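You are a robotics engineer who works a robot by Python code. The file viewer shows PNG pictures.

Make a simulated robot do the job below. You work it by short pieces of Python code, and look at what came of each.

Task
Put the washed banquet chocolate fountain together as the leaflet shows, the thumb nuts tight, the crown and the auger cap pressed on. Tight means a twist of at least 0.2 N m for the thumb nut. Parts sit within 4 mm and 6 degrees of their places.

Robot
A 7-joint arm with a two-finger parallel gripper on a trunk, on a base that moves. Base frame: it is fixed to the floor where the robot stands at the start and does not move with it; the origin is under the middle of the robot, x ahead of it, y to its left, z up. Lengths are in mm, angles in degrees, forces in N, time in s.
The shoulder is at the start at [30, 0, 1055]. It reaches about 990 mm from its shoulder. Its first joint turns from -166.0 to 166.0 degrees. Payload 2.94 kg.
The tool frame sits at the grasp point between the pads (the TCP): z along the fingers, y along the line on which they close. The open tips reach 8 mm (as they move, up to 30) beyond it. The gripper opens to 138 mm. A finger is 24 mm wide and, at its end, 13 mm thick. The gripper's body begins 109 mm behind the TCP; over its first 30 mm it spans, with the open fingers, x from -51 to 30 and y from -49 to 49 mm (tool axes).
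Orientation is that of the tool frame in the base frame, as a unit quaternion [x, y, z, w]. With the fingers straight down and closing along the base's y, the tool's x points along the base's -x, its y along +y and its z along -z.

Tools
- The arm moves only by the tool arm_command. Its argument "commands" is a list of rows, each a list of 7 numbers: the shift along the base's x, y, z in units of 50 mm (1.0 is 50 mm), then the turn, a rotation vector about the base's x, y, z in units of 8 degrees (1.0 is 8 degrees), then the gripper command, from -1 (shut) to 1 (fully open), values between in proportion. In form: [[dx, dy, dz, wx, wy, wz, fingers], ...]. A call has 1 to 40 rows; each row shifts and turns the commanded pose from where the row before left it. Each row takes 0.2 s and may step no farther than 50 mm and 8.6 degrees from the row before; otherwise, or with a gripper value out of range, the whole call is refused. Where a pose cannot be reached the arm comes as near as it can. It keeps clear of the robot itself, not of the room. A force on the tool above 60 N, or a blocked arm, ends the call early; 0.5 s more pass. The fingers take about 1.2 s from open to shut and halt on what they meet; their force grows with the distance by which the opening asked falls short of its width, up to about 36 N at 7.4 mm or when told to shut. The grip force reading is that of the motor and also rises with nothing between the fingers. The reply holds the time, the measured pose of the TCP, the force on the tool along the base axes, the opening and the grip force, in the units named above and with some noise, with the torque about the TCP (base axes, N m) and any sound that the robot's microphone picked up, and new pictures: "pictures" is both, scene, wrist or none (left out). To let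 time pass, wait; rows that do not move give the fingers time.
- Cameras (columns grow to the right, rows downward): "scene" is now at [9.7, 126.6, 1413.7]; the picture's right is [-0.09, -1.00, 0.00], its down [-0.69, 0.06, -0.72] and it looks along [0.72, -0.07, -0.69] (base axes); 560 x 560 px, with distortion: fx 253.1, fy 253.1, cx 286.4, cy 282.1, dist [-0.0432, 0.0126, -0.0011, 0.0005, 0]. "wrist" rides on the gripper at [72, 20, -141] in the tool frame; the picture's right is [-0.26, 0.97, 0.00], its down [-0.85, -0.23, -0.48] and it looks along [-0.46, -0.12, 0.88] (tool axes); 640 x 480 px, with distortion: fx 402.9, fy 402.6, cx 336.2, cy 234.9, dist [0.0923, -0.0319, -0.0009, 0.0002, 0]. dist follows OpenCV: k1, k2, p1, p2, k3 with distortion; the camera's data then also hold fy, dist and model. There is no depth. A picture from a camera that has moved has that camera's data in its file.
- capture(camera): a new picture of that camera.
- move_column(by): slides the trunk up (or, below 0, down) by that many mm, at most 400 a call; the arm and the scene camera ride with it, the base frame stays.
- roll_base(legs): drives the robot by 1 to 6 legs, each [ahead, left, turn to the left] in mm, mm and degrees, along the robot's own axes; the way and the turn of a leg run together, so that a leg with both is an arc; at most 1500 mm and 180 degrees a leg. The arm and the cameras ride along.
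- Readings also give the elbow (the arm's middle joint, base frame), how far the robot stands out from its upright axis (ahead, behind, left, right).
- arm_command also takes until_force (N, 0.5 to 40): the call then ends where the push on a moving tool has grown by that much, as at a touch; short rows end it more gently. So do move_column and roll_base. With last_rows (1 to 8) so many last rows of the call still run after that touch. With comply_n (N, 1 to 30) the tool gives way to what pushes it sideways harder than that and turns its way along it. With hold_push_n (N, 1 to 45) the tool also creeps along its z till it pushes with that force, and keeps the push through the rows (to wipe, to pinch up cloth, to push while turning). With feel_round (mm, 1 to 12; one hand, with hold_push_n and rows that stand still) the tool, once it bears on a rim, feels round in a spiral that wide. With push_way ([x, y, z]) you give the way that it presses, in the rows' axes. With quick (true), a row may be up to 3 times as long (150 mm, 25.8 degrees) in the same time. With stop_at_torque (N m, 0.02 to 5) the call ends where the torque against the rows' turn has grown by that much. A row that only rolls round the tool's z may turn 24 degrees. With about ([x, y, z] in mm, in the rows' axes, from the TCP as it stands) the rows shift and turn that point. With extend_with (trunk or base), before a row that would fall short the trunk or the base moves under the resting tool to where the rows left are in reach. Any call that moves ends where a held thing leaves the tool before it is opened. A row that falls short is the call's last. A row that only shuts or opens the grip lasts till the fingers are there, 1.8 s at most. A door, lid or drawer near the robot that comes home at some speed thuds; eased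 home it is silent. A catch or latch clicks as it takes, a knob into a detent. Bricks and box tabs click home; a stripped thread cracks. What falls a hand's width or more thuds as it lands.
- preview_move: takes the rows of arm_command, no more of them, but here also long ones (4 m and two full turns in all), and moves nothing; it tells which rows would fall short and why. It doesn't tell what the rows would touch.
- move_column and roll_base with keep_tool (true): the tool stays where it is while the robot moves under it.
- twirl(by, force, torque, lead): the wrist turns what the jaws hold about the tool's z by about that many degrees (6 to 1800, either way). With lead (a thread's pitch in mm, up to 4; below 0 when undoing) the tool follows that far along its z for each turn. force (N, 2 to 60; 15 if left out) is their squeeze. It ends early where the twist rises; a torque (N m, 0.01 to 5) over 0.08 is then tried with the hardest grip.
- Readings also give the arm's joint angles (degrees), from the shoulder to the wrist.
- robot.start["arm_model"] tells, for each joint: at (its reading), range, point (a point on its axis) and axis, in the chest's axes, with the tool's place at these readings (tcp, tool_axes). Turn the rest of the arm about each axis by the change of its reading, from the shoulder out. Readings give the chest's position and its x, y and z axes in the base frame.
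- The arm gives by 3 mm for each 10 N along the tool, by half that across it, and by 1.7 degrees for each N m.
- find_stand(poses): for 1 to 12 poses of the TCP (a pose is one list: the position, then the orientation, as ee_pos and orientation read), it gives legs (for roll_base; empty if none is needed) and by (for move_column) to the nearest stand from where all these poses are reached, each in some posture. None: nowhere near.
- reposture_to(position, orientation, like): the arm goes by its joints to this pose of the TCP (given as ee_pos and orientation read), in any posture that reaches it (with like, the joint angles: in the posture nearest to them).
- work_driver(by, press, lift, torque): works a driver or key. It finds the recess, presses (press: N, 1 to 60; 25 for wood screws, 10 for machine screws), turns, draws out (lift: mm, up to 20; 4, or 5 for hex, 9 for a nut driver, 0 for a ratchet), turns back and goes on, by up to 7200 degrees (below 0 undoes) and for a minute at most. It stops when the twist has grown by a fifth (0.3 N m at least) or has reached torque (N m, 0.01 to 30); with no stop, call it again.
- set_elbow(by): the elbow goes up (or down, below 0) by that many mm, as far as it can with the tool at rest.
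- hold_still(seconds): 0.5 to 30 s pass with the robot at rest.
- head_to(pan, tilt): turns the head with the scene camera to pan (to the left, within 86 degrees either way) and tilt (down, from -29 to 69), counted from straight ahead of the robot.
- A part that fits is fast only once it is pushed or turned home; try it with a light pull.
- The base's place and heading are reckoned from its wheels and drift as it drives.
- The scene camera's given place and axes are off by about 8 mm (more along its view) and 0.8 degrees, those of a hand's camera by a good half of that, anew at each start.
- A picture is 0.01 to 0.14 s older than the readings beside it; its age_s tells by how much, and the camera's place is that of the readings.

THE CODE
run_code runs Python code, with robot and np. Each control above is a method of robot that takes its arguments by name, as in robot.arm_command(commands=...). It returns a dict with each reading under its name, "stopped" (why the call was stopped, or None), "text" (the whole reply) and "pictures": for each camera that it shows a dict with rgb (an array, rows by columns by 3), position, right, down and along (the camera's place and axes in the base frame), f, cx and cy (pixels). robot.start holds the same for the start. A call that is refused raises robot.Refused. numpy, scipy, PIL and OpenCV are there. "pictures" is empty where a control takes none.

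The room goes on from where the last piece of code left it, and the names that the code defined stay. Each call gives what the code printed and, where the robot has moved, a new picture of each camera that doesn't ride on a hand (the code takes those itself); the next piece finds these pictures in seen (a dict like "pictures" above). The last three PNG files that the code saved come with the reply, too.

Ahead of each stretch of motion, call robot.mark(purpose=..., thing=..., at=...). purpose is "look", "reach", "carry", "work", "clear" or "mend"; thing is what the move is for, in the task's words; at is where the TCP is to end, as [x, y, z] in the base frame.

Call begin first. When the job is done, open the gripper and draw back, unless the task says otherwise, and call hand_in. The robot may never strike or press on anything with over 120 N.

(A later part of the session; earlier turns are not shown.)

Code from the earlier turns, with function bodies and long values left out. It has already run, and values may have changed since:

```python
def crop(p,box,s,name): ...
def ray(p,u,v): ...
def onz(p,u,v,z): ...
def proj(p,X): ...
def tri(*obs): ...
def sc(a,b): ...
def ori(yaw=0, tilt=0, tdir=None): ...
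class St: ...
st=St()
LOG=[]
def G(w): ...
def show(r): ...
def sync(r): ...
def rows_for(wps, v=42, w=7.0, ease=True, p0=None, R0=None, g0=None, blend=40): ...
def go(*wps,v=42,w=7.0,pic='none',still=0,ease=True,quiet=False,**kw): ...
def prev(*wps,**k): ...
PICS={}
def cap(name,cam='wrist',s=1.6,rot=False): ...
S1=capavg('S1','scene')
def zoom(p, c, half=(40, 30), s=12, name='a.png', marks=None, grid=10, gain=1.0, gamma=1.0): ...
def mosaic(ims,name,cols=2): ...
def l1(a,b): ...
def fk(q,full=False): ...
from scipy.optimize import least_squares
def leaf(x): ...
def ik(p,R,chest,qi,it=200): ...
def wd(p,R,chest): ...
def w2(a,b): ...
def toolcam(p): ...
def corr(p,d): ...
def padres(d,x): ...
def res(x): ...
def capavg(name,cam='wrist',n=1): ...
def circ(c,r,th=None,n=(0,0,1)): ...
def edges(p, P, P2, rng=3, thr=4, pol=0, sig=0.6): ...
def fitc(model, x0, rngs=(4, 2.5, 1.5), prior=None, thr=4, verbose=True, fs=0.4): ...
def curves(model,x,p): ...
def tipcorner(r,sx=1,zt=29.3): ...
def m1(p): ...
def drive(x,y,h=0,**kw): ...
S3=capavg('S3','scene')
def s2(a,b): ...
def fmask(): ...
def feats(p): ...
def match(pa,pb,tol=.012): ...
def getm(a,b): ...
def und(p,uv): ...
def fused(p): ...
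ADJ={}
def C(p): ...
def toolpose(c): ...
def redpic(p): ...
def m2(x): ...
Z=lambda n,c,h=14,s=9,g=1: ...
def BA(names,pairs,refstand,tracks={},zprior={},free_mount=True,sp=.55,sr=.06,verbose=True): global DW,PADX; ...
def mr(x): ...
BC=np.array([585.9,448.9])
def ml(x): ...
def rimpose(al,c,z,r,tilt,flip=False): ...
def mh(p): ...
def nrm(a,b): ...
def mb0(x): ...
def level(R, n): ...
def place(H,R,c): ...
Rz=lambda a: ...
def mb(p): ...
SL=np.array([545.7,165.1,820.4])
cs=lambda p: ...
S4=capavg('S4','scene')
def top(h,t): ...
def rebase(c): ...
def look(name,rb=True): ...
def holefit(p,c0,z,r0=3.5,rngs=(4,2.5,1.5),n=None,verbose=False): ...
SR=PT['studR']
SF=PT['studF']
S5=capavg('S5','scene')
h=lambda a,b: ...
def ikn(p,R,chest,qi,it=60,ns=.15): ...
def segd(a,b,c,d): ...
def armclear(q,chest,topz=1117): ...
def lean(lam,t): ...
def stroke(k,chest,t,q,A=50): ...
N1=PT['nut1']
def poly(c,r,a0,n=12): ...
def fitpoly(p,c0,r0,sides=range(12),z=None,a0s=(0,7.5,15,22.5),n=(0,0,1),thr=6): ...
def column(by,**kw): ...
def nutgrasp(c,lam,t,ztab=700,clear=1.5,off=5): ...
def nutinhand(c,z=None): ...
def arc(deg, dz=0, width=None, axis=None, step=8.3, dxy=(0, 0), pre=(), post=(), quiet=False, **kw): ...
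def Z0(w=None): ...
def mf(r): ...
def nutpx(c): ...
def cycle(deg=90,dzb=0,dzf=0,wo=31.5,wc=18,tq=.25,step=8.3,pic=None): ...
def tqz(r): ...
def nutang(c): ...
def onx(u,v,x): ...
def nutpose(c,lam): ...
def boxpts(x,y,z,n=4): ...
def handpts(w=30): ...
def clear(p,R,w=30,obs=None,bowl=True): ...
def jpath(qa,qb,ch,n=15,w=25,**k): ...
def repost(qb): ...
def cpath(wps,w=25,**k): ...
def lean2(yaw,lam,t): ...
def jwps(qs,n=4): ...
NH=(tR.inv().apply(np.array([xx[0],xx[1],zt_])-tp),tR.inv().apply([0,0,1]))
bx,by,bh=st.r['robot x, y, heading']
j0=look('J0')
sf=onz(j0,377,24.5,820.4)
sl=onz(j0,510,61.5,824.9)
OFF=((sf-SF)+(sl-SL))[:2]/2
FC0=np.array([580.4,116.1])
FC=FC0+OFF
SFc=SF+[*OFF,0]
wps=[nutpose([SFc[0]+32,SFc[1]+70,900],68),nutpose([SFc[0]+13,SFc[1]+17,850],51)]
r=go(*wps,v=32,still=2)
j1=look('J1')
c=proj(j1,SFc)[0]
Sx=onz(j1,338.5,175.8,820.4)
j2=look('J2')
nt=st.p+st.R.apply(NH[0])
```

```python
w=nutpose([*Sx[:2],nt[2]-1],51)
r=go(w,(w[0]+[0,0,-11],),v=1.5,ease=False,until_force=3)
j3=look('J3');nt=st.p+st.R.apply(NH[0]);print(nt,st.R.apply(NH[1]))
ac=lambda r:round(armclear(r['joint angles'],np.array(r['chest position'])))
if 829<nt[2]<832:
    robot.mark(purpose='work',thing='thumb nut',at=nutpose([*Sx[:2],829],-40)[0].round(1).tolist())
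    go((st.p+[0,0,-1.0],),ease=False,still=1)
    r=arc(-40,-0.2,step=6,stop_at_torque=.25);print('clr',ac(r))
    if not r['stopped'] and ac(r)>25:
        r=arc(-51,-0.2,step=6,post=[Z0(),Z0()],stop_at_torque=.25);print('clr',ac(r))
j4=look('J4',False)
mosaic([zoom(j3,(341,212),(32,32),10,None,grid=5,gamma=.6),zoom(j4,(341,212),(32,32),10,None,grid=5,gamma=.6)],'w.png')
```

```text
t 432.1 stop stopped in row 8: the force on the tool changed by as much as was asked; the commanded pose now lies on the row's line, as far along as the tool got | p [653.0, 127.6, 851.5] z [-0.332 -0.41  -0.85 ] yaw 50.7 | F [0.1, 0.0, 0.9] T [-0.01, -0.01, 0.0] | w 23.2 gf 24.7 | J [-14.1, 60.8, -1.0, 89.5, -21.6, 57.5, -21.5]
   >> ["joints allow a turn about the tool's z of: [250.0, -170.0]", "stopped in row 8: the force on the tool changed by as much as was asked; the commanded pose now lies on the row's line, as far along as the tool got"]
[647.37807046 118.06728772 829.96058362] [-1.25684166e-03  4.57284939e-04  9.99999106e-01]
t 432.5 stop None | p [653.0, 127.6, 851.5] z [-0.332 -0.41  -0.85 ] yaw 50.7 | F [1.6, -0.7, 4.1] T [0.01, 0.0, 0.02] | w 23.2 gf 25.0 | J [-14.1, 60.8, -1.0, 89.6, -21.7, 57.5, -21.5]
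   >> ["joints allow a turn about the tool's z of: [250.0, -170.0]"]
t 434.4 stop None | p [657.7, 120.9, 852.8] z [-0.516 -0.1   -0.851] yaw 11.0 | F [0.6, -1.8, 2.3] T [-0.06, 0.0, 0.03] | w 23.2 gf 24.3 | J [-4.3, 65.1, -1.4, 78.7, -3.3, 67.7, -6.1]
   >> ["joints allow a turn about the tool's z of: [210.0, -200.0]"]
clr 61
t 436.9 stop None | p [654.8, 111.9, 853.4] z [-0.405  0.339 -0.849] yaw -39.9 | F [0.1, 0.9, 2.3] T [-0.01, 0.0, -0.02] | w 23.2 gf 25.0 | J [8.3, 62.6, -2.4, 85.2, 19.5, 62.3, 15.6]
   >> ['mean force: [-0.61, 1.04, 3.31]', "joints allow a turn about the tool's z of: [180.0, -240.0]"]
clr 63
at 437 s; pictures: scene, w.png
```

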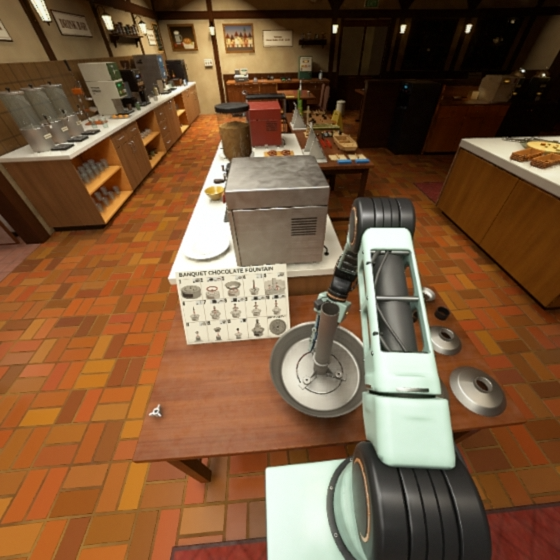

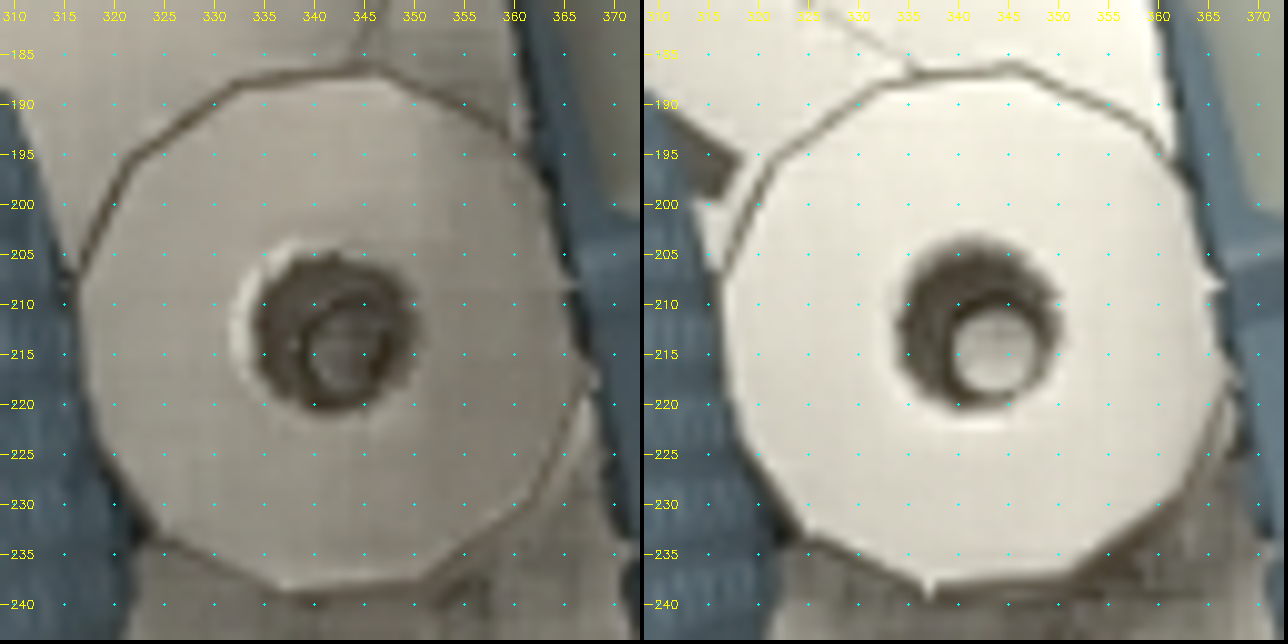

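```python
NST=1
for i in range(8):
    r=cycle(dzb=-0.3 if i>1 else 0,dzf=-0.35,wo=31,wc=17,tq=.33);NST+=1
    if r['stopped'] or min(ac(r),ac(LOG[-2]))<35: break
print(ac(r),r['joint angles'])
j5=look('J5',False);print(nutpx(j5))
mosaic([zoom(j5,(341,212),(32,32),10,None,grid=5,gamma=.8),zoom(j5,(341,190),(106,106),3,None,grid=50)],'w.png')
```

```text
t 444.4 | grip w 23.2 24.6 F [ 1.91 -1.71  0.01] z 852.0 | end w 23.2 F [ 0.41  2.1  -0.15] T [0.15, -0.05, 0.04] z 851.8   []
t 451.9 | grip w 23.2 24.4 F [ 0.24 -2.01 -0.13] z 851.2 | end w 23.2 F [-0.62  2.8   0.  ] T [0.06, -0.01, -0.02] z 850.7   []
t 459.6 | grip w 23.2 24.5 F [ 0.43 -0.34  0.39] z 851.5 | end w 23.2 F [-0.93  1.58  0.12] T [0.14, -0.06, -0.05] z 850.8   []
t 467.1 | grip w 23.2 24.8 F [ 0.54 -2.4   0.35] z 850.6 | end w 23.2 F [-0.11  1.86  0.29] T [0.06, -0.03, -0.05] z 851.0   []
t 474.5 | grip w 23.2 25.0 F [ 0.86 -0.89  0.42] z 851.0 | end w 23.2 F [ 2.22  0.36 -0.13] T [-0.02, -0.09, -0.05] z 851.1   []
t 482.0 | grip w 23.2 24.3 F [ 2.2  -1.94 -0.04] z 852.0 | end w 23.2 F [-2.87  0.97 -0.13] T [0.12, -0.05, 0.05] z 851.1   []
t 489.5 | grip w 23.2 25.0 F [ 2.48 -0.66  0.07] z 852.2 | end w 23.2 F [0.54 1.28 0.09] T [0.02, -0.04, -0.03] z 851.3   []
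t 497.0 | grip w 23.2 24.2 F [ 0.85 -2.16  0.15] z 851.2 | end w 23.2 F [0.77 2.1  0.31] T [0.12, -0.13, 0.0] z 851.2   []
63 [8.4, 62.4, -2.3, 85.6, 19.7, 61.7, 15.5]
(array([0.05, 0.04]), np.float64(11.83), np.float64(27.4))
at 497 s; pictures: scene, w.png
```

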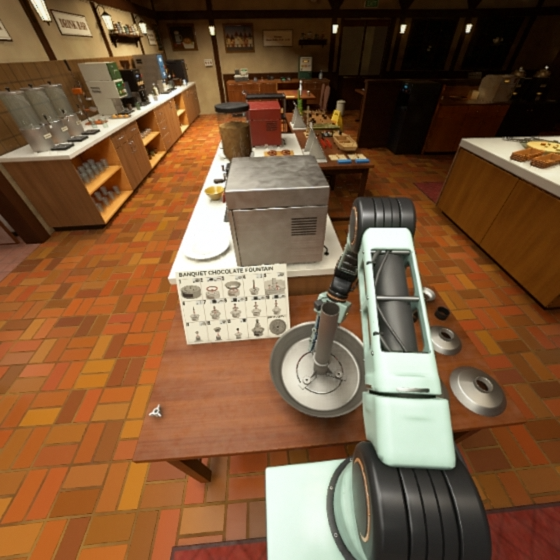

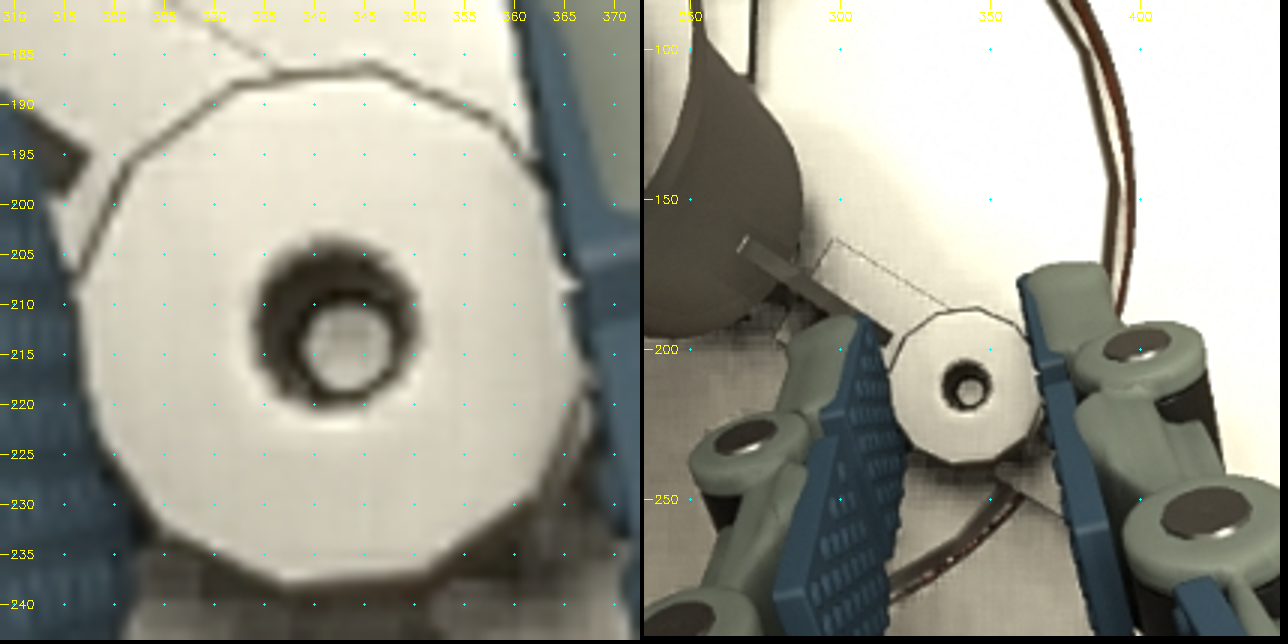

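```python
for i in range(11):
    zt=max(852.3-0.33*NST,847.2);zm=np.mean([LOG[-1]['ee_pos'][2],LOG[-2]['ee_pos'][2]]);dz=float(np.clip(zt-zm,-2,0))
    r=cycle(dzb=dz if dz<-.5 else 0,dzf=-0.35 if NST<17 else 0,wo=31,wc=17 if NST<15 else 15,tq=.33,step=8.3 if NST<16 else 5);NST+=1
    if r['stopped'] or min(ac(r),ac(LOG[-2]))<35: break
print(NST);show(r)
j6=look('J6',False);print(nutpx(j6),nutang(j6))
if r['stopped'] and 'torque' in r['stopped'] and NST>=16:
  for i in range(4):
    yaw=np.degrees(np.arctan2(-st.R.as_matrix()[0,1],st.R.as_matrix()[1,1]))
    if yaw<-38: print('end of range');break
    r=arc(-6.5,step=3,post=[Z0(),Z0()],quiet=True)
    print(r['gripper_width'],r['grip_force'],mf(r),r['torque'],round(tqz(r),2),nutang(look('tmp',False)),[l for l in r['text'].split('\n') if 'sound' in l or 'heard' in l])
    if tqz(r)>.33: break
show(r)
mosaic([zoom(j6,(341,212),(32,32),10,None,grid=5,gamma=.8),zoom(j6,(341,190),(106,106),3,None,grid=50)],'w.png')
```

```text
t 504.5 | grip w 23.2 24.5 F [ 2.21 -2.25  0.05] z 849.3 | end w 23.2 F [0.2  2.37 0.39] T [0.04, -0.03, -0.03] z 849.3   []
t 512.0 | grip w 23.2 24.2 F [ 0.98 -1.01  0.28] z 847.6 | end w 23.2 F [0.77 1.96 0.12] T [0.23, -0.03, 0.0] z 847.5   []
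t 519.9 | grip w 23.2 24.9 F [ 2.12 -1.11  0.25] z 849.2 | end w 23.2 F [-0.3   0.87  3.02] T [-0.05, -0.03, 0.04] z 849.2   []
t 527.3 | grip w 23.2 24.3 F [ 2.75 -0.79  0.27] z 847.7 | end w 23.2 F [3.42 0.54 0.23] T [-0.05, -0.18, -0.05] z 848.2   []
t 534.8 | grip w 23.2 24.2 F [ 1.7  -1.83  0.2 ] z 848.4 | end w 23.2 F [0.75 2.99 0.08] T [-0.02, -0.08, 0.04] z 846.9   []
t 542.2 | grip w 23.2 24.7 F [ 2.56 -1.68 -0.11] z 847.5 | end w 23.2 F [0.03 3.27 0.11] T [-0.04, 0.0, 0.02] z 848.4   []
t 549.6 | grip w 23.2 35.3 F [ 2.1  -2.08 -0.23] z 846.3 | end w 23.2 F [-0.58  2.89  0.02] T [-0.09, 0.04, -0.01] z 847.1   []
t 559.7 | grip w 23.2 35.5 F [ 2.04 -0.06  0.17] z 848.0 | end w 23.2 F [0.7 1.1 0.3] T [0.04, 0.03, -0.15] z 847.3  stopped in row 17: the torque grew by the amount asked; the commanded pose is now the measured one []
17
t 559.7 stop stopped in row 17: the torque grew by the amount asked; the commanded pose is now the measured one | p [658.1, 114.6, 847.3] z [-0.476  0.225 -0.85 ] yaw -24.9 | F [0.7, 1.1, 0.3] T [0.04, 0.03, -0.15] | w 23.2 gf 35.1 | J [5.1, 64.9, -1.7, 80.8, 12.3, 65.2, 9.8]
   >> ["joints allow a turn about the tool's z of: [190.0, -220.0]", 'stopped in row 17: the torque grew by the amount asked; the commanded pose is now the measured one']
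(array([-0.18, -0.05]), np.float64(11.99), np.float64(13.0)) (np.float64(13.0), array([647.3, 119.5]))
23.2 35.6 [ 2.37 -0.77 -0.18] [0.05, 0.06, 0.29] 0.3 (np.float64(8.6), array([646.1, 119.6])) []
23.7 36.2 [ 0.53 -0.85  0.42] [0.16, -0.16, 0.37] 0.37 (np.float64(4.1), array([646.1, 118.4])) []
t 562.2 stop None | p [655.3, 111.8, 845.9] z [-0.414  0.319 -0.853] yaw -36.6 | F [0.9, 0.2, 0.5] T [0.16, -0.16, 0.37] | w 23.7 gf 36.2 | J [8.0, 63.4, -1.7, 84.4, 17.7, 62.0, 14.2]
   >> ['mean force: [0.53, -0.85, 0.42]', "joints allow a turn about the tool's z of: [180.0, -240.0]"]
at 562 s; pictures: scene, w.png
```

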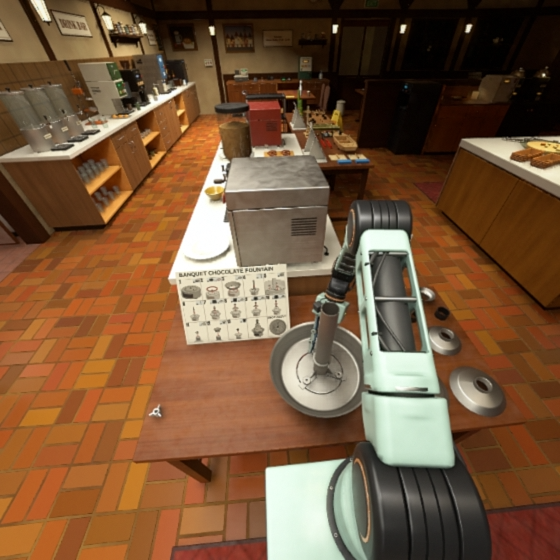

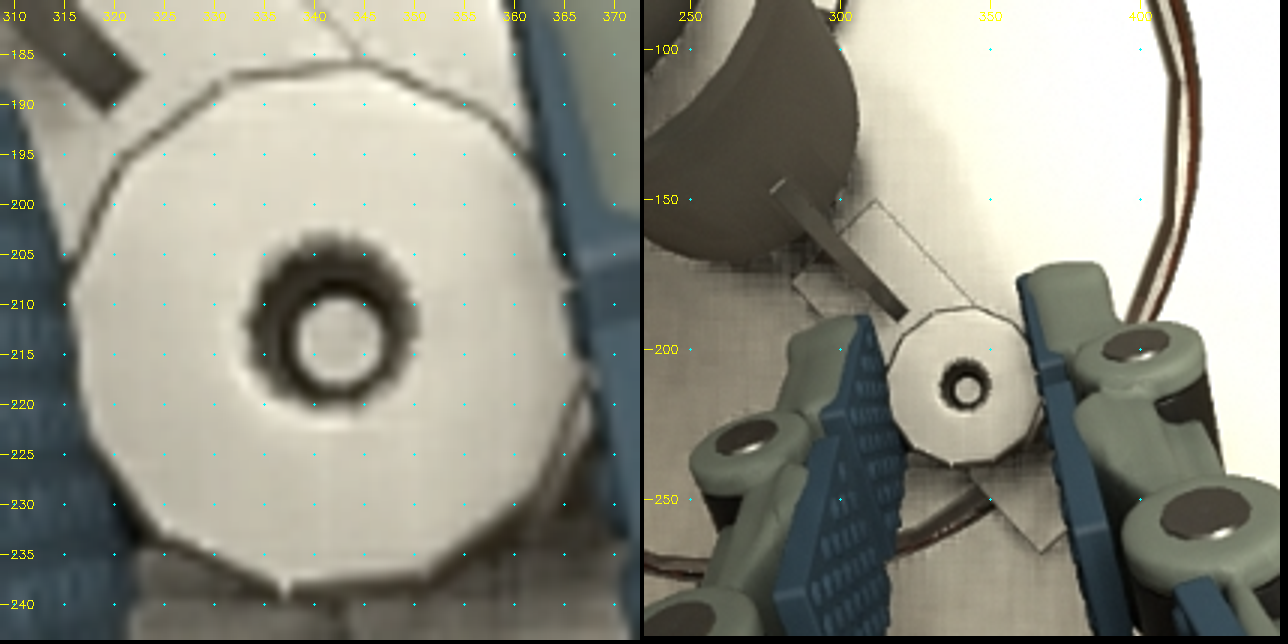

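```python
a5,a6,a7,a10=[ADJ[k] for k in('A5','A6','A7','A10')]
g1,g4=C(PICS['G1']),C(PICS['G4'])
mosaic([zoom(g1,(205,268),(30,24),10,None,gamma=.7,grid=5),zoom(g4,(424,24),(30,24),10,None,gamma=.8,grid=5),zoom(a5,(171,345),(30,24),10,None,grid=5),zoom(a10,(161,354),(30,24),10,None,grid=5)],'a.png')
S7=capavg('S7','scene')
mosaic([zoom(S4,(372,228),(22,52),9,None),zoom(S5,(264,262),(22,52),9,None),zoom(S1,(364,210),(22,52),9,None)],'b.png',3)
```

```text
at 562 s; pictures: a.png, b.png
```

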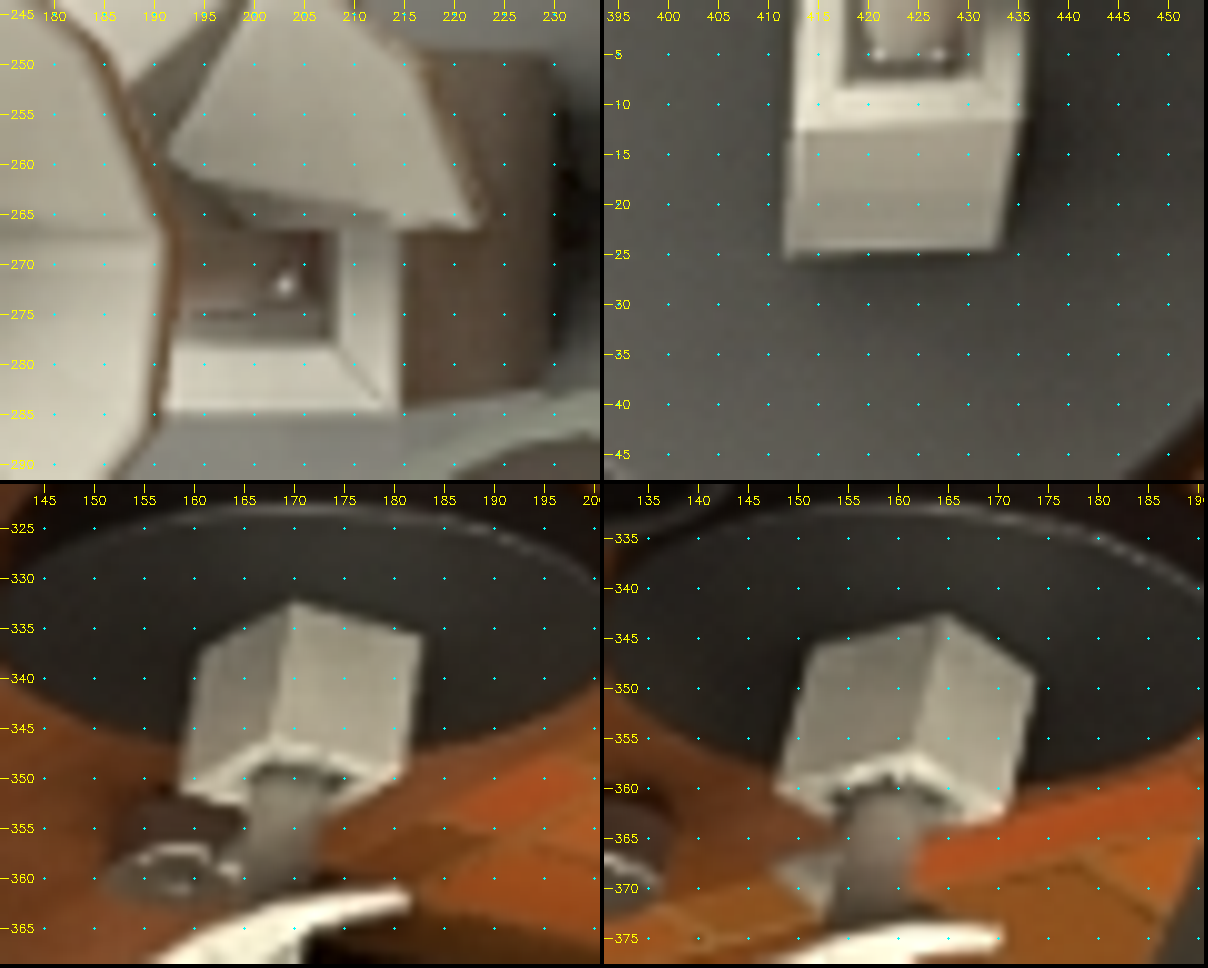

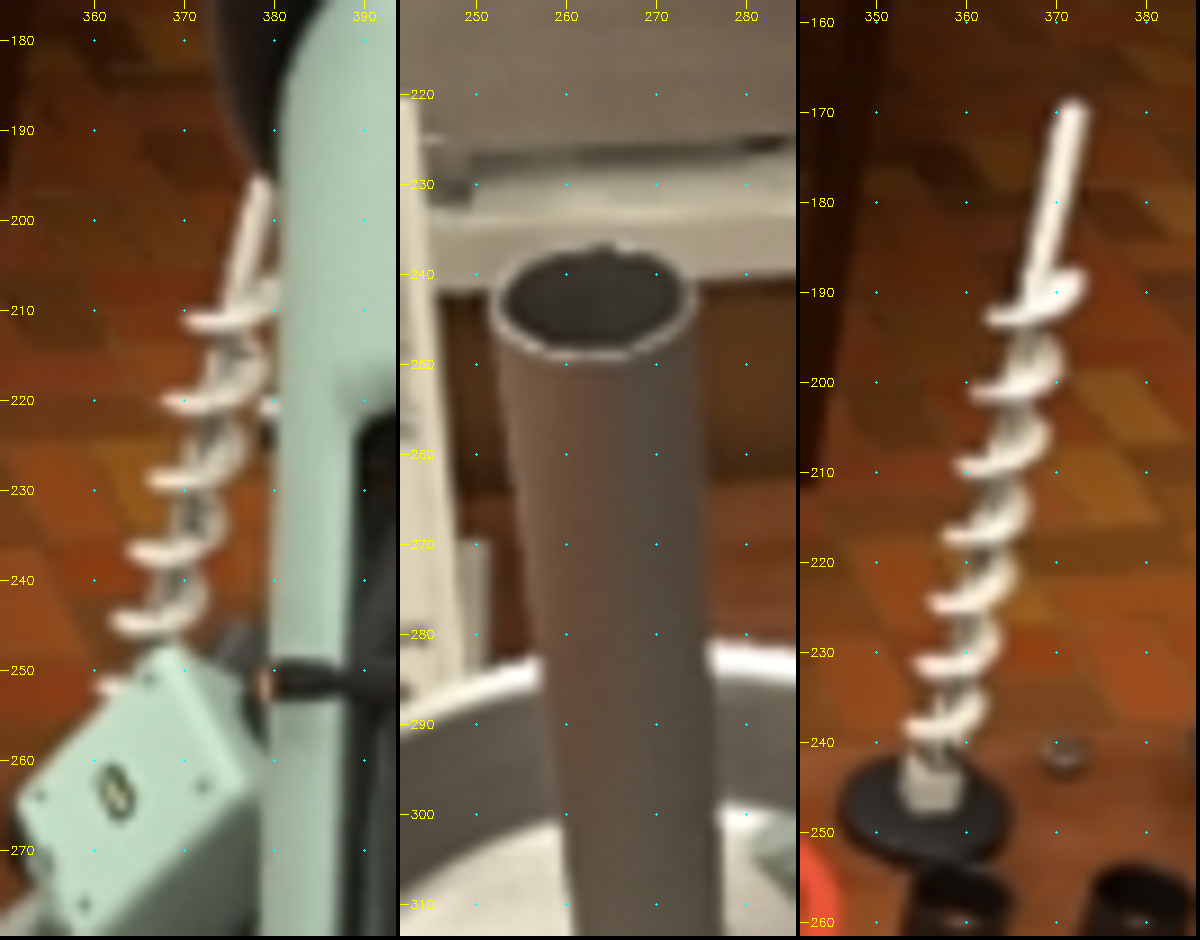

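```python
print('bottom near-left corner',tri((a5,170,332.3),(a10,164.7,342.3),(g4,411.4,25.3)),'top',tri((a5,167.5,346.5),(a10,162,356.5),(g4,412.2,12.7)))
print('top near-right',tri((g4,435,11.8),(g1,214.8,284.5),(a10,147.7,360.3)))
for z,a,b in((709,(411.4,25.3),(433,24.5)),(727,(412.2,12.7),(435,11.8))):
    A,B=onz(g4,*a,z),onz(g4,*b,z);d=A-B;print(A,B,np.linalg.norm(d),np.degrees(np.arctan2(-d[0],d[1])))
A,B=onz(g1,192,284.8,727),onz(g1,214.8,284.5,727);d=A-B;print(np.degrees(np.arctan2(-d[0],d[1])))
xs=fitc(lambda x:[(g1,x[:3],x[3],np.r_[-10:60:5,130:180:5]),(g4,x[:3],x[3],np.r_[110:260:5]),(a10,x[:3],x[3],np.r_[100:200:6])],[943,-271,709,42],rngs=(4,2.5,1.5))
# scene camera calibration from circles of known place (stand 2 pictures)
def ms(d):
    s4,s5,s3=corr(S4,d),corr(S5,d),corr(S3,d)
    return [(s4,[*FC0,861],159.3,np.r_[0:250:8]),(s5,[*FC0,861],159.3,np.r_[40:330:8]),(s3,[*BC,754.5],159.3,np.r_[0:360:8]),(s5,[713.5,-238,700],59,np.r_[100:260:10]),(s5,[842,-255,700],26.5,np.r_[130:230:15])]
def resS(d):
    s4,s5,s3=corr(S4,d),corr(S5,d),corr(S3,d)
    o=[proj(s5,N1)[0]-[200+(604+.5)/4.5-.5,215+(390+.5)/4.5-.5],proj(s5,[687,-131,733])[0]-[200+647.5/4.5-.5,215+451.5/4.5-.5],proj(s5,[713.5,-238,744])[0]-[200+783.5/4.5-.5,215+405/4.5-.5],
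       proj(s5,SL)[0]-[200+241/4.5-.5,215+578/4.5-.5],proj(s5,SR)[0]-[200+412/4.5-.5,215+551/4.5-.5]]
    return np.concatenate(o)
DS=least_squares(lambda d:np.r_[resS(d)/.5,d[:3]/6,d[3:]/.6],np.zeros(6)).x;print(DS.round(2),resS(DS).round(1))
DS=fitc(lambda d:ms(d)[:3],DS,rngs=(2.5,1.5),prior=lambda d:np.r_[resS(d),d[:3]/6*.3,d[3:]/.6*.3]);print(resS(DS).round(1))
def onaxis(p,u,v,c):
    o,d=ray(p,u,v);t=((np.array(c)-o[:2])@d[:2])/(d[:2]@d[:2]);return (o+t*d).round(1)
s5=corr(S5,DS);print('tube top',onaxis(s5,263,243,FC0))
s1=corr(S1,DS);AU=xs[:2];print('auger top',onaxis(s1,372,169.3,AU+[1,5.6]),'flight top',onaxis(s1,368.5,188.5,AU+[1,5.6]),'socket',onaxis(s1,356,242.5,AU+[1,5.6]))
```

```text
bottom near-left corner (array([ 933.8, -262.8,  713.6]), [0.2, 0.5, 0.6]) top (array([ 933.4, -262.1,  735.8]), [0.5, 0.5, 0.3])
top near-right (array([ 934.2, -284.8,  735.2]), [0.2, 0.4, 0.4])
[ 937.12507472 -262.64320826  709.        ] [ 936.89633734 -285.27935328  709.        ] 22.637300676250483 -0.578951975732143
[ 939.40097075 -262.38293397  727.        ] [ 939.11490144 -285.26798693  727.        ] 22.886840861788492 -0.7161753558861527
0.5388420455309457
fit [ 945.4  -273.22  711.46   43.57] n [24, 30, 17] med 0.17 rms 0.26
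[-3.14  0.94  6.65 -0.14 -0.75  0.2 ] [ 0.5 -0.   0.4 -0.  -0.9  0.1  0.1 -0.  -0.1 -0. ]
fit [-7.3  -6.64  6.74 -0.76 -0.5  -0.02] n [29, 34, 45] med 0.2 rms 0.39
[ 0.4 -0.6  0.3 -0.4 -1.1 -0.2  0.4 -0.2  0.1 -0.1]
tube top [ 580.4  117.5 1119.6]
auger top [ 947.4 -265.2 1062.1] flight top [ 946.4 -267.6  988.5] socket [ 947.3 -265.6  731.3]
at 562 s; pictures: none, as the robot has not moved
```

```python
OFF=Sx[:2]-SF[:2];FC=FC0+OFF;print(OFF);OBS={'tube':(*FC,22,800,1120),'collar':(*FC,27,883,889)}
AU=np.array([945,-273.3])+OFF
Ra_=lean(-170,62);za=Ra_.as_matrix()[:,2];ga=np.array([*AU,1044])-16*za
robot.mark(purpose='clear',thing='thumb nut',at=[700,60,930])
go((None,None,33),still=1,quiet=True)
w1=(st.p+[14,-12,42],None,None)
wps=[w1,([715,30,950],lean(-60,35),34),([800,-170,1070],lean(-125,50),34),(ga-75*za,Ra_,34)]
print(cpath(wps,obs={**OBS,'auger':(*AU,19,700,1066)}))
Rp=lean(-170+97,62);gp=np.array([*FC,1460])-16*Rp.as_matrix()[:,2]
prev(*wps,(ga,Ra_),(ga+[0,0,60],Ra_),([800,-150,1400],lean(-120,62)),(gp,Rp),(gp-[0,0,315],Rp))
go(w1,v=25,quiet=True,ease=False)
robot.mark(purpose='reach',thing='auger',at=ga.round(1).tolist())
go(*wps[1:],still=2)
k1=look('K1')
zoom(k1,(320,240),(320,240),2,'w.png',marks=[proj(k1,[[*AU,1064],[*AU,990],[*AU,735]])],grid=50);
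```

```text
[ 6.68352977 -2.58352821]
{'tube': 17, 'collar': 27, 'auger': 35, 'bowl': 17}
every row is in reach
t 568.8 stop None | p [871.1, -290.2, 1087.0] z [ 0.868  0.153 -0.472] yaw -169.8 | F [-0.1, -0.1, 0.9] T [0.01, -0.04, -0.02] | w 33.6 gf 0.0 | J [47.3, 55.1, 0.3, 73.1, 83.7, 48.5, 62.0]
   >> ['mean force: [0.03, -0.3, -0.25]', "joints allow a turn about the tool's z of: [110.0, -310.0]"]
at 569 s; pictures: scene, w.png
```

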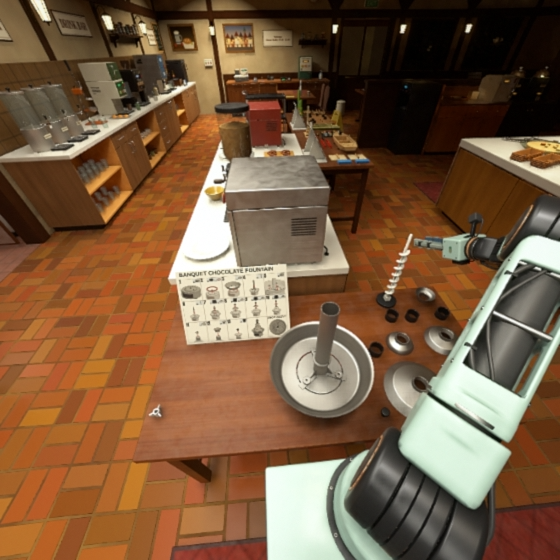

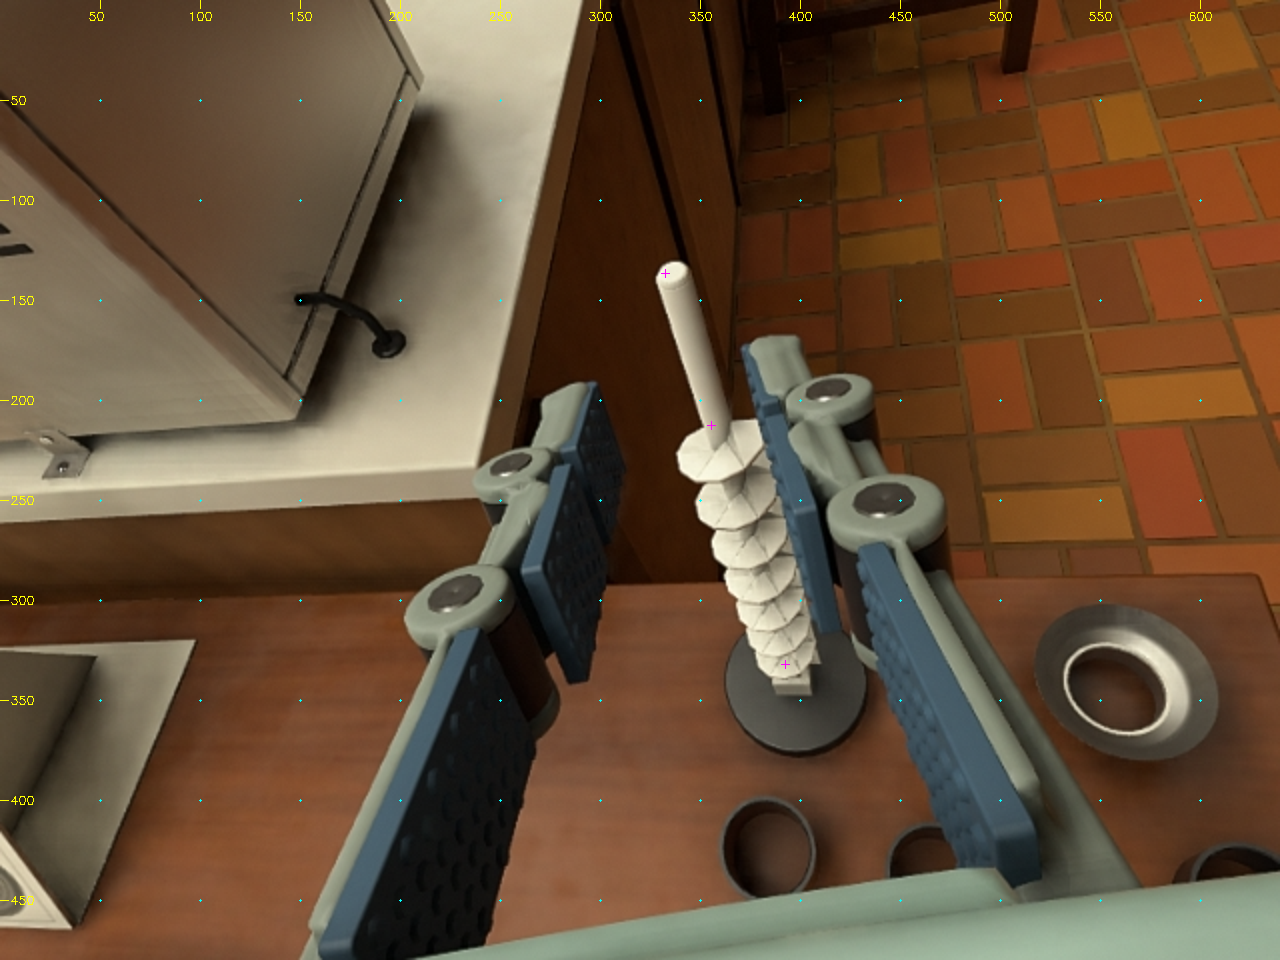

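```python
xs=fitc(lambda x:[(k1,[x[0],x[1],712.5],x[2],np.r_[40:130:5,-110:-60:5]),(k1,[x[0],x[1],700],x[2],np.r_[140:220:5])],[*AU,43.6],rngs=(4,2.5,1.5))
AU=xs[:2];print(onaxis(k1,336,136.3,AU))
mosaic([zoom(k1,(338,142),(20,20),14,None,grid=5,gamma=1.5),zoom(k1,(397,340),(40,40),7,None,marks=[proj(k1,circ([*AU,712.5],xs[2]))])],'a.png')
```

```text
fit [ 951.88 -278.88   43.04] n [27, 16] med 0.46 rms 0.55
[ 951.6 -278.  1063.8]
at 569 s; pictures: a.png
```

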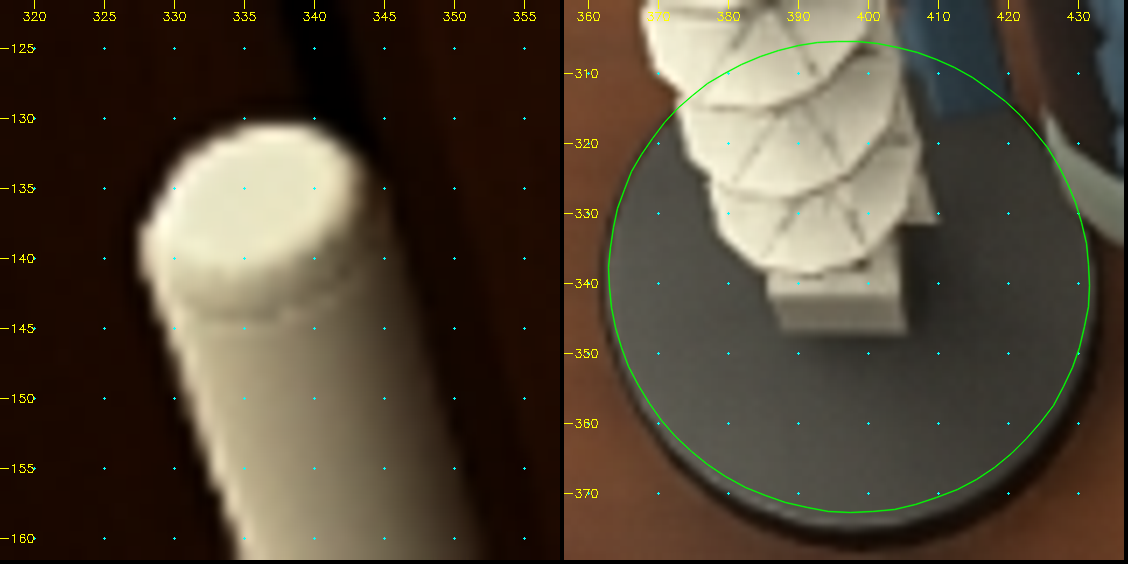

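```python
A,B=onz(k1,385.8,341.7,735.5),onz(k1,404.3,341.2,735.5);A2_,B2_=onz(k1,387.3,347,713),onz(k1,405.6,347,713)
for a,b in((A,B),(A2_,B2_)):
    d=a-b;print(a.round(1),b.round(1),np.linalg.norm(d).round(1),np.degrees(np.arctan2(-d[0],d[1])).round(1),((a+b)/2+[11.3,0,0]).round(1))
AU=np.array([951.4,-278.2]);ga=np.array([*AU,1044])-16*za
go((ga,Ra_,24),v=20,still=2)
k2=look('K2');print(st.p-ga)
print(tri((k1,335.7,135.5),(k2,*proj(k2,[*AU,1064.5])[0])))
zoom(k2,(345,240),(100,170),3,'w.png',marks=[proj(k2,[[*AU,1064.5]]),proj(k2,[A,B,A2_,B2_])],grid=20);
zoom(k2,proj(k2,[*AU,1064.5])[0],(20,20),14,'a.png',marks=[proj(k2,[[*AU,1064.5]])],grid=5,gamma=1.5);
```

```text
[ 939.2 -267.9  735.5] [ 939.7 -290.1  735.5] 22.1 1.3 [ 950.7 -279.   735.5]
[ 939.6 -267.2  713. ] [ 939.6 -289.9  713. ] 22.7 -0.1 [ 950.9 -278.5  713. ]
t 570.7 stop None | p [936.7, -279.9, 1051.5] z [ 0.869  0.159 -0.469] yaw -169.8 | F [0.4, -0.2, -0.5] T [0.01, -0.03, 0.01] | w 23.7 gf 0.2 | J [42.4, 65.6, 0.2, 57.9, 81.8, 45.6, 69.6]
   >> ['mean force: [-0.05, -0.2, -0.05]', "joints allow a turn about the tool's z of: [100.0, -300.0]"]
[0.22372093 0.89232929 0.18407425]
(array([ 951.2, -278.2, 1064.7]), [0.1, 0.1])
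at 571 s; pictures: scene, w.png, a.png
```

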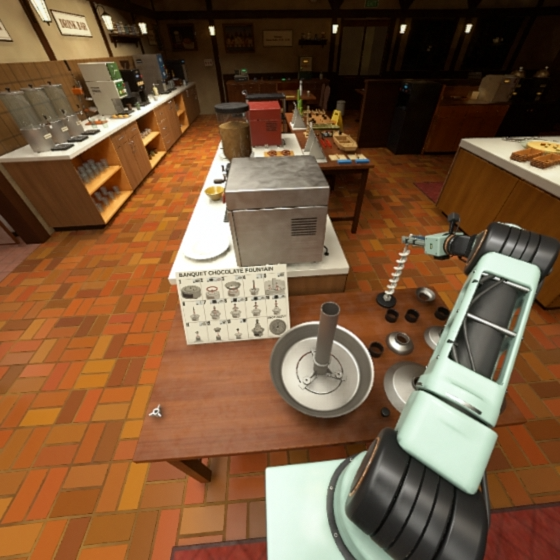

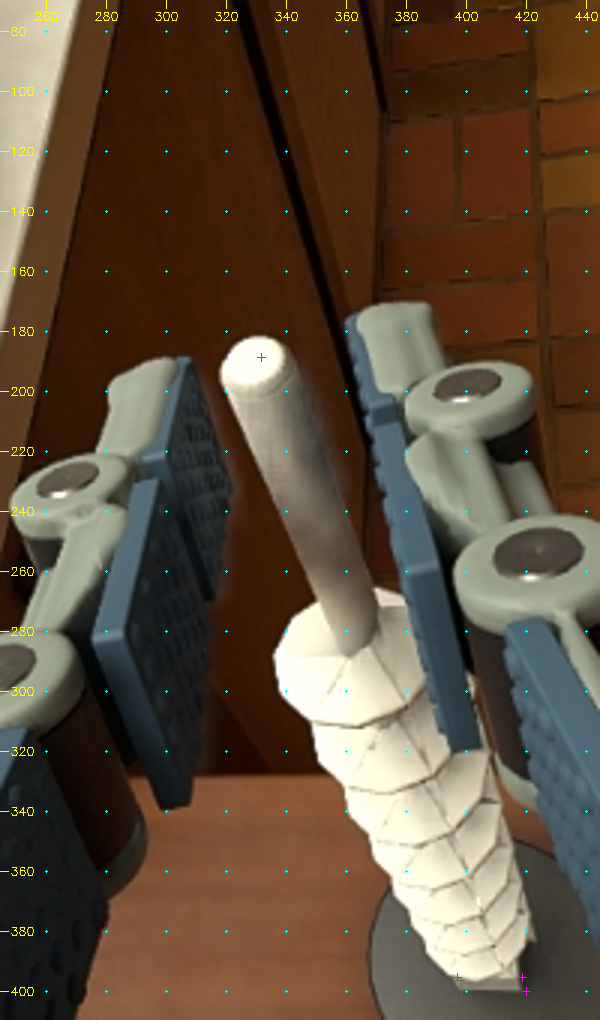

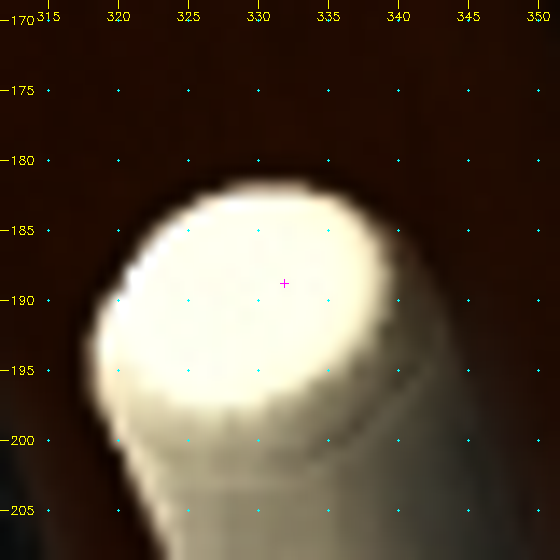

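```python
from PIL import Image
Image.fromarray(PICS['K2']['rgb']).save('a.png')
p=capavg('tmp','scene'); Image.fromarray(PICS['tmp']['rgb']).resize((1120,1120),Image.LANCZOS).save('b.png')
```

```text
at 571 s; pictures: a.png, b.png
```

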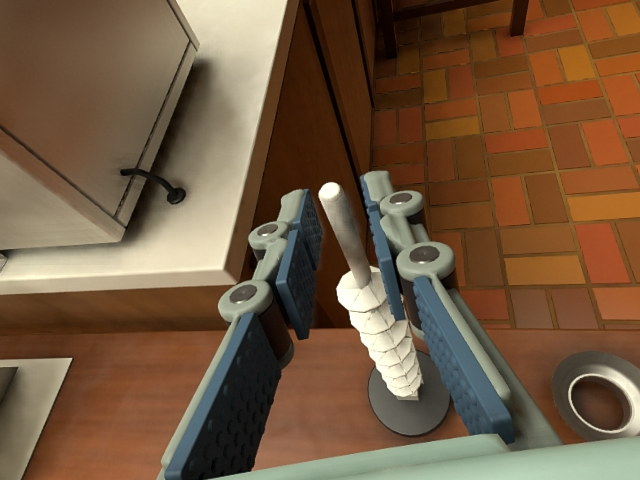

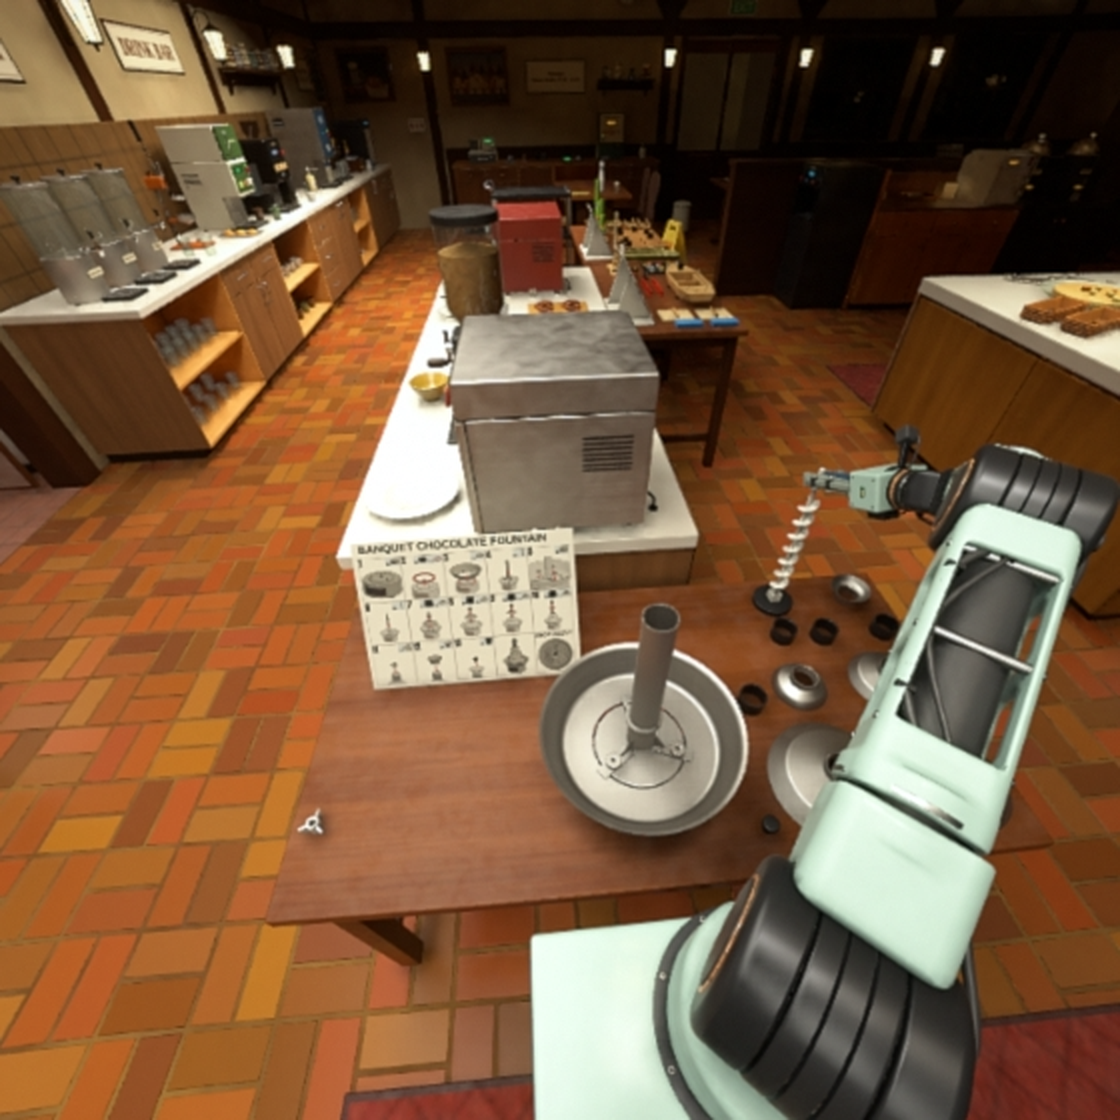

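```python
robot.mark(purpose='reach',thing='auger',at=[float(x) for x in st.p])
r=go((st.p,st.R,'shut'),still=2);print(mf(r))
cK3=look('K3',rb=False)
Image.fromarray(PICS['K3']['rgb']).save('a.png')
```

```text
t 571.9 stop None | p [936.6, -280.0, 1051.6] z [ 0.868  0.16  -0.471] yaw -169.7 | F [-0.4, 0.0, 0.6] T [-0.03, 0.0, -0.02] | w 9.4 gf 35.0 | J [42.4, 65.6, 0.2, 58.0, 81.8, 45.5, 69.5]
   >> ['mean force: [0.19, -0.05, -0.11]', "joints allow a turn about the tool's z of: [100.0, -300.0]"]
[ 0.19 -0.05 -0.11]
at 572 s; pictures: scene, a.png
```

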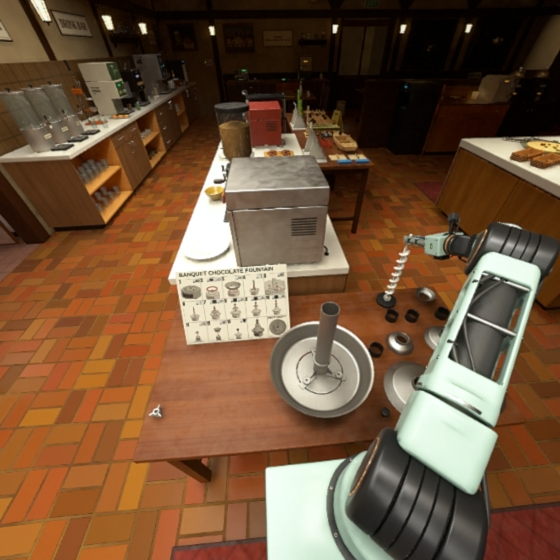

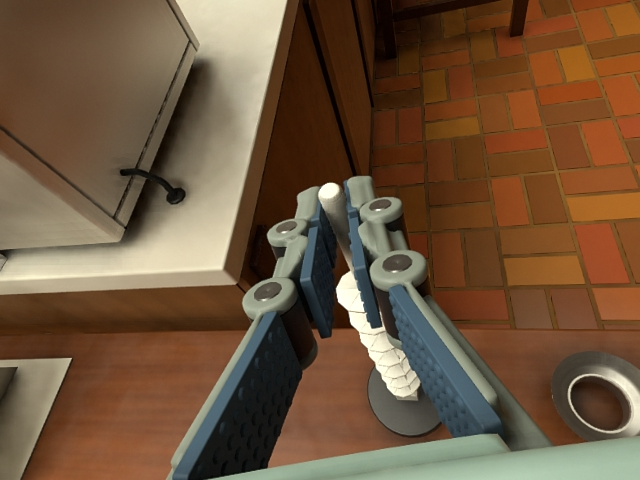

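```python
p0=st.p.copy()
robot.mark(purpose='carry',thing='auger',at=[float(FC[0]),float(FC[1]),1155.])
r=go((p0+[0,0,15],st.R),(p0+[0,0,70],st.R),v=14,still=2);print(mf(r))
cK4=look('K4',rb=False)
a=zoom(PICS['K3'],(400,380),(50,50),6,None);b=zoom(PICS['K4'],(400,380),(50,50),6,None)
mosaic([a,b],'b.png')
Image.fromarray(PICS['K4']['rgb']).save('a.png')
```

```text
t 573.8 stop None | p [937.6, -280.1, 1121.2] z [ 0.868  0.16  -0.471] yaw -169.7 | F [0.3, -0.3, -0.2] T [0.0, 0.02, -0.02] | w 9.4 gf 35.4 | J [40.8, 59.2, -3.1, 58.6, 79.1, 48.0, 77.0]
   >> ['mean force: [0.02, 0.08, -0.41]', "joints allow a turn about the tool's z of: [90.0, -310.0]"]
[ 0.02  0.08 -0.41]
at 574 s; pictures: scene, b.png, a.png
```

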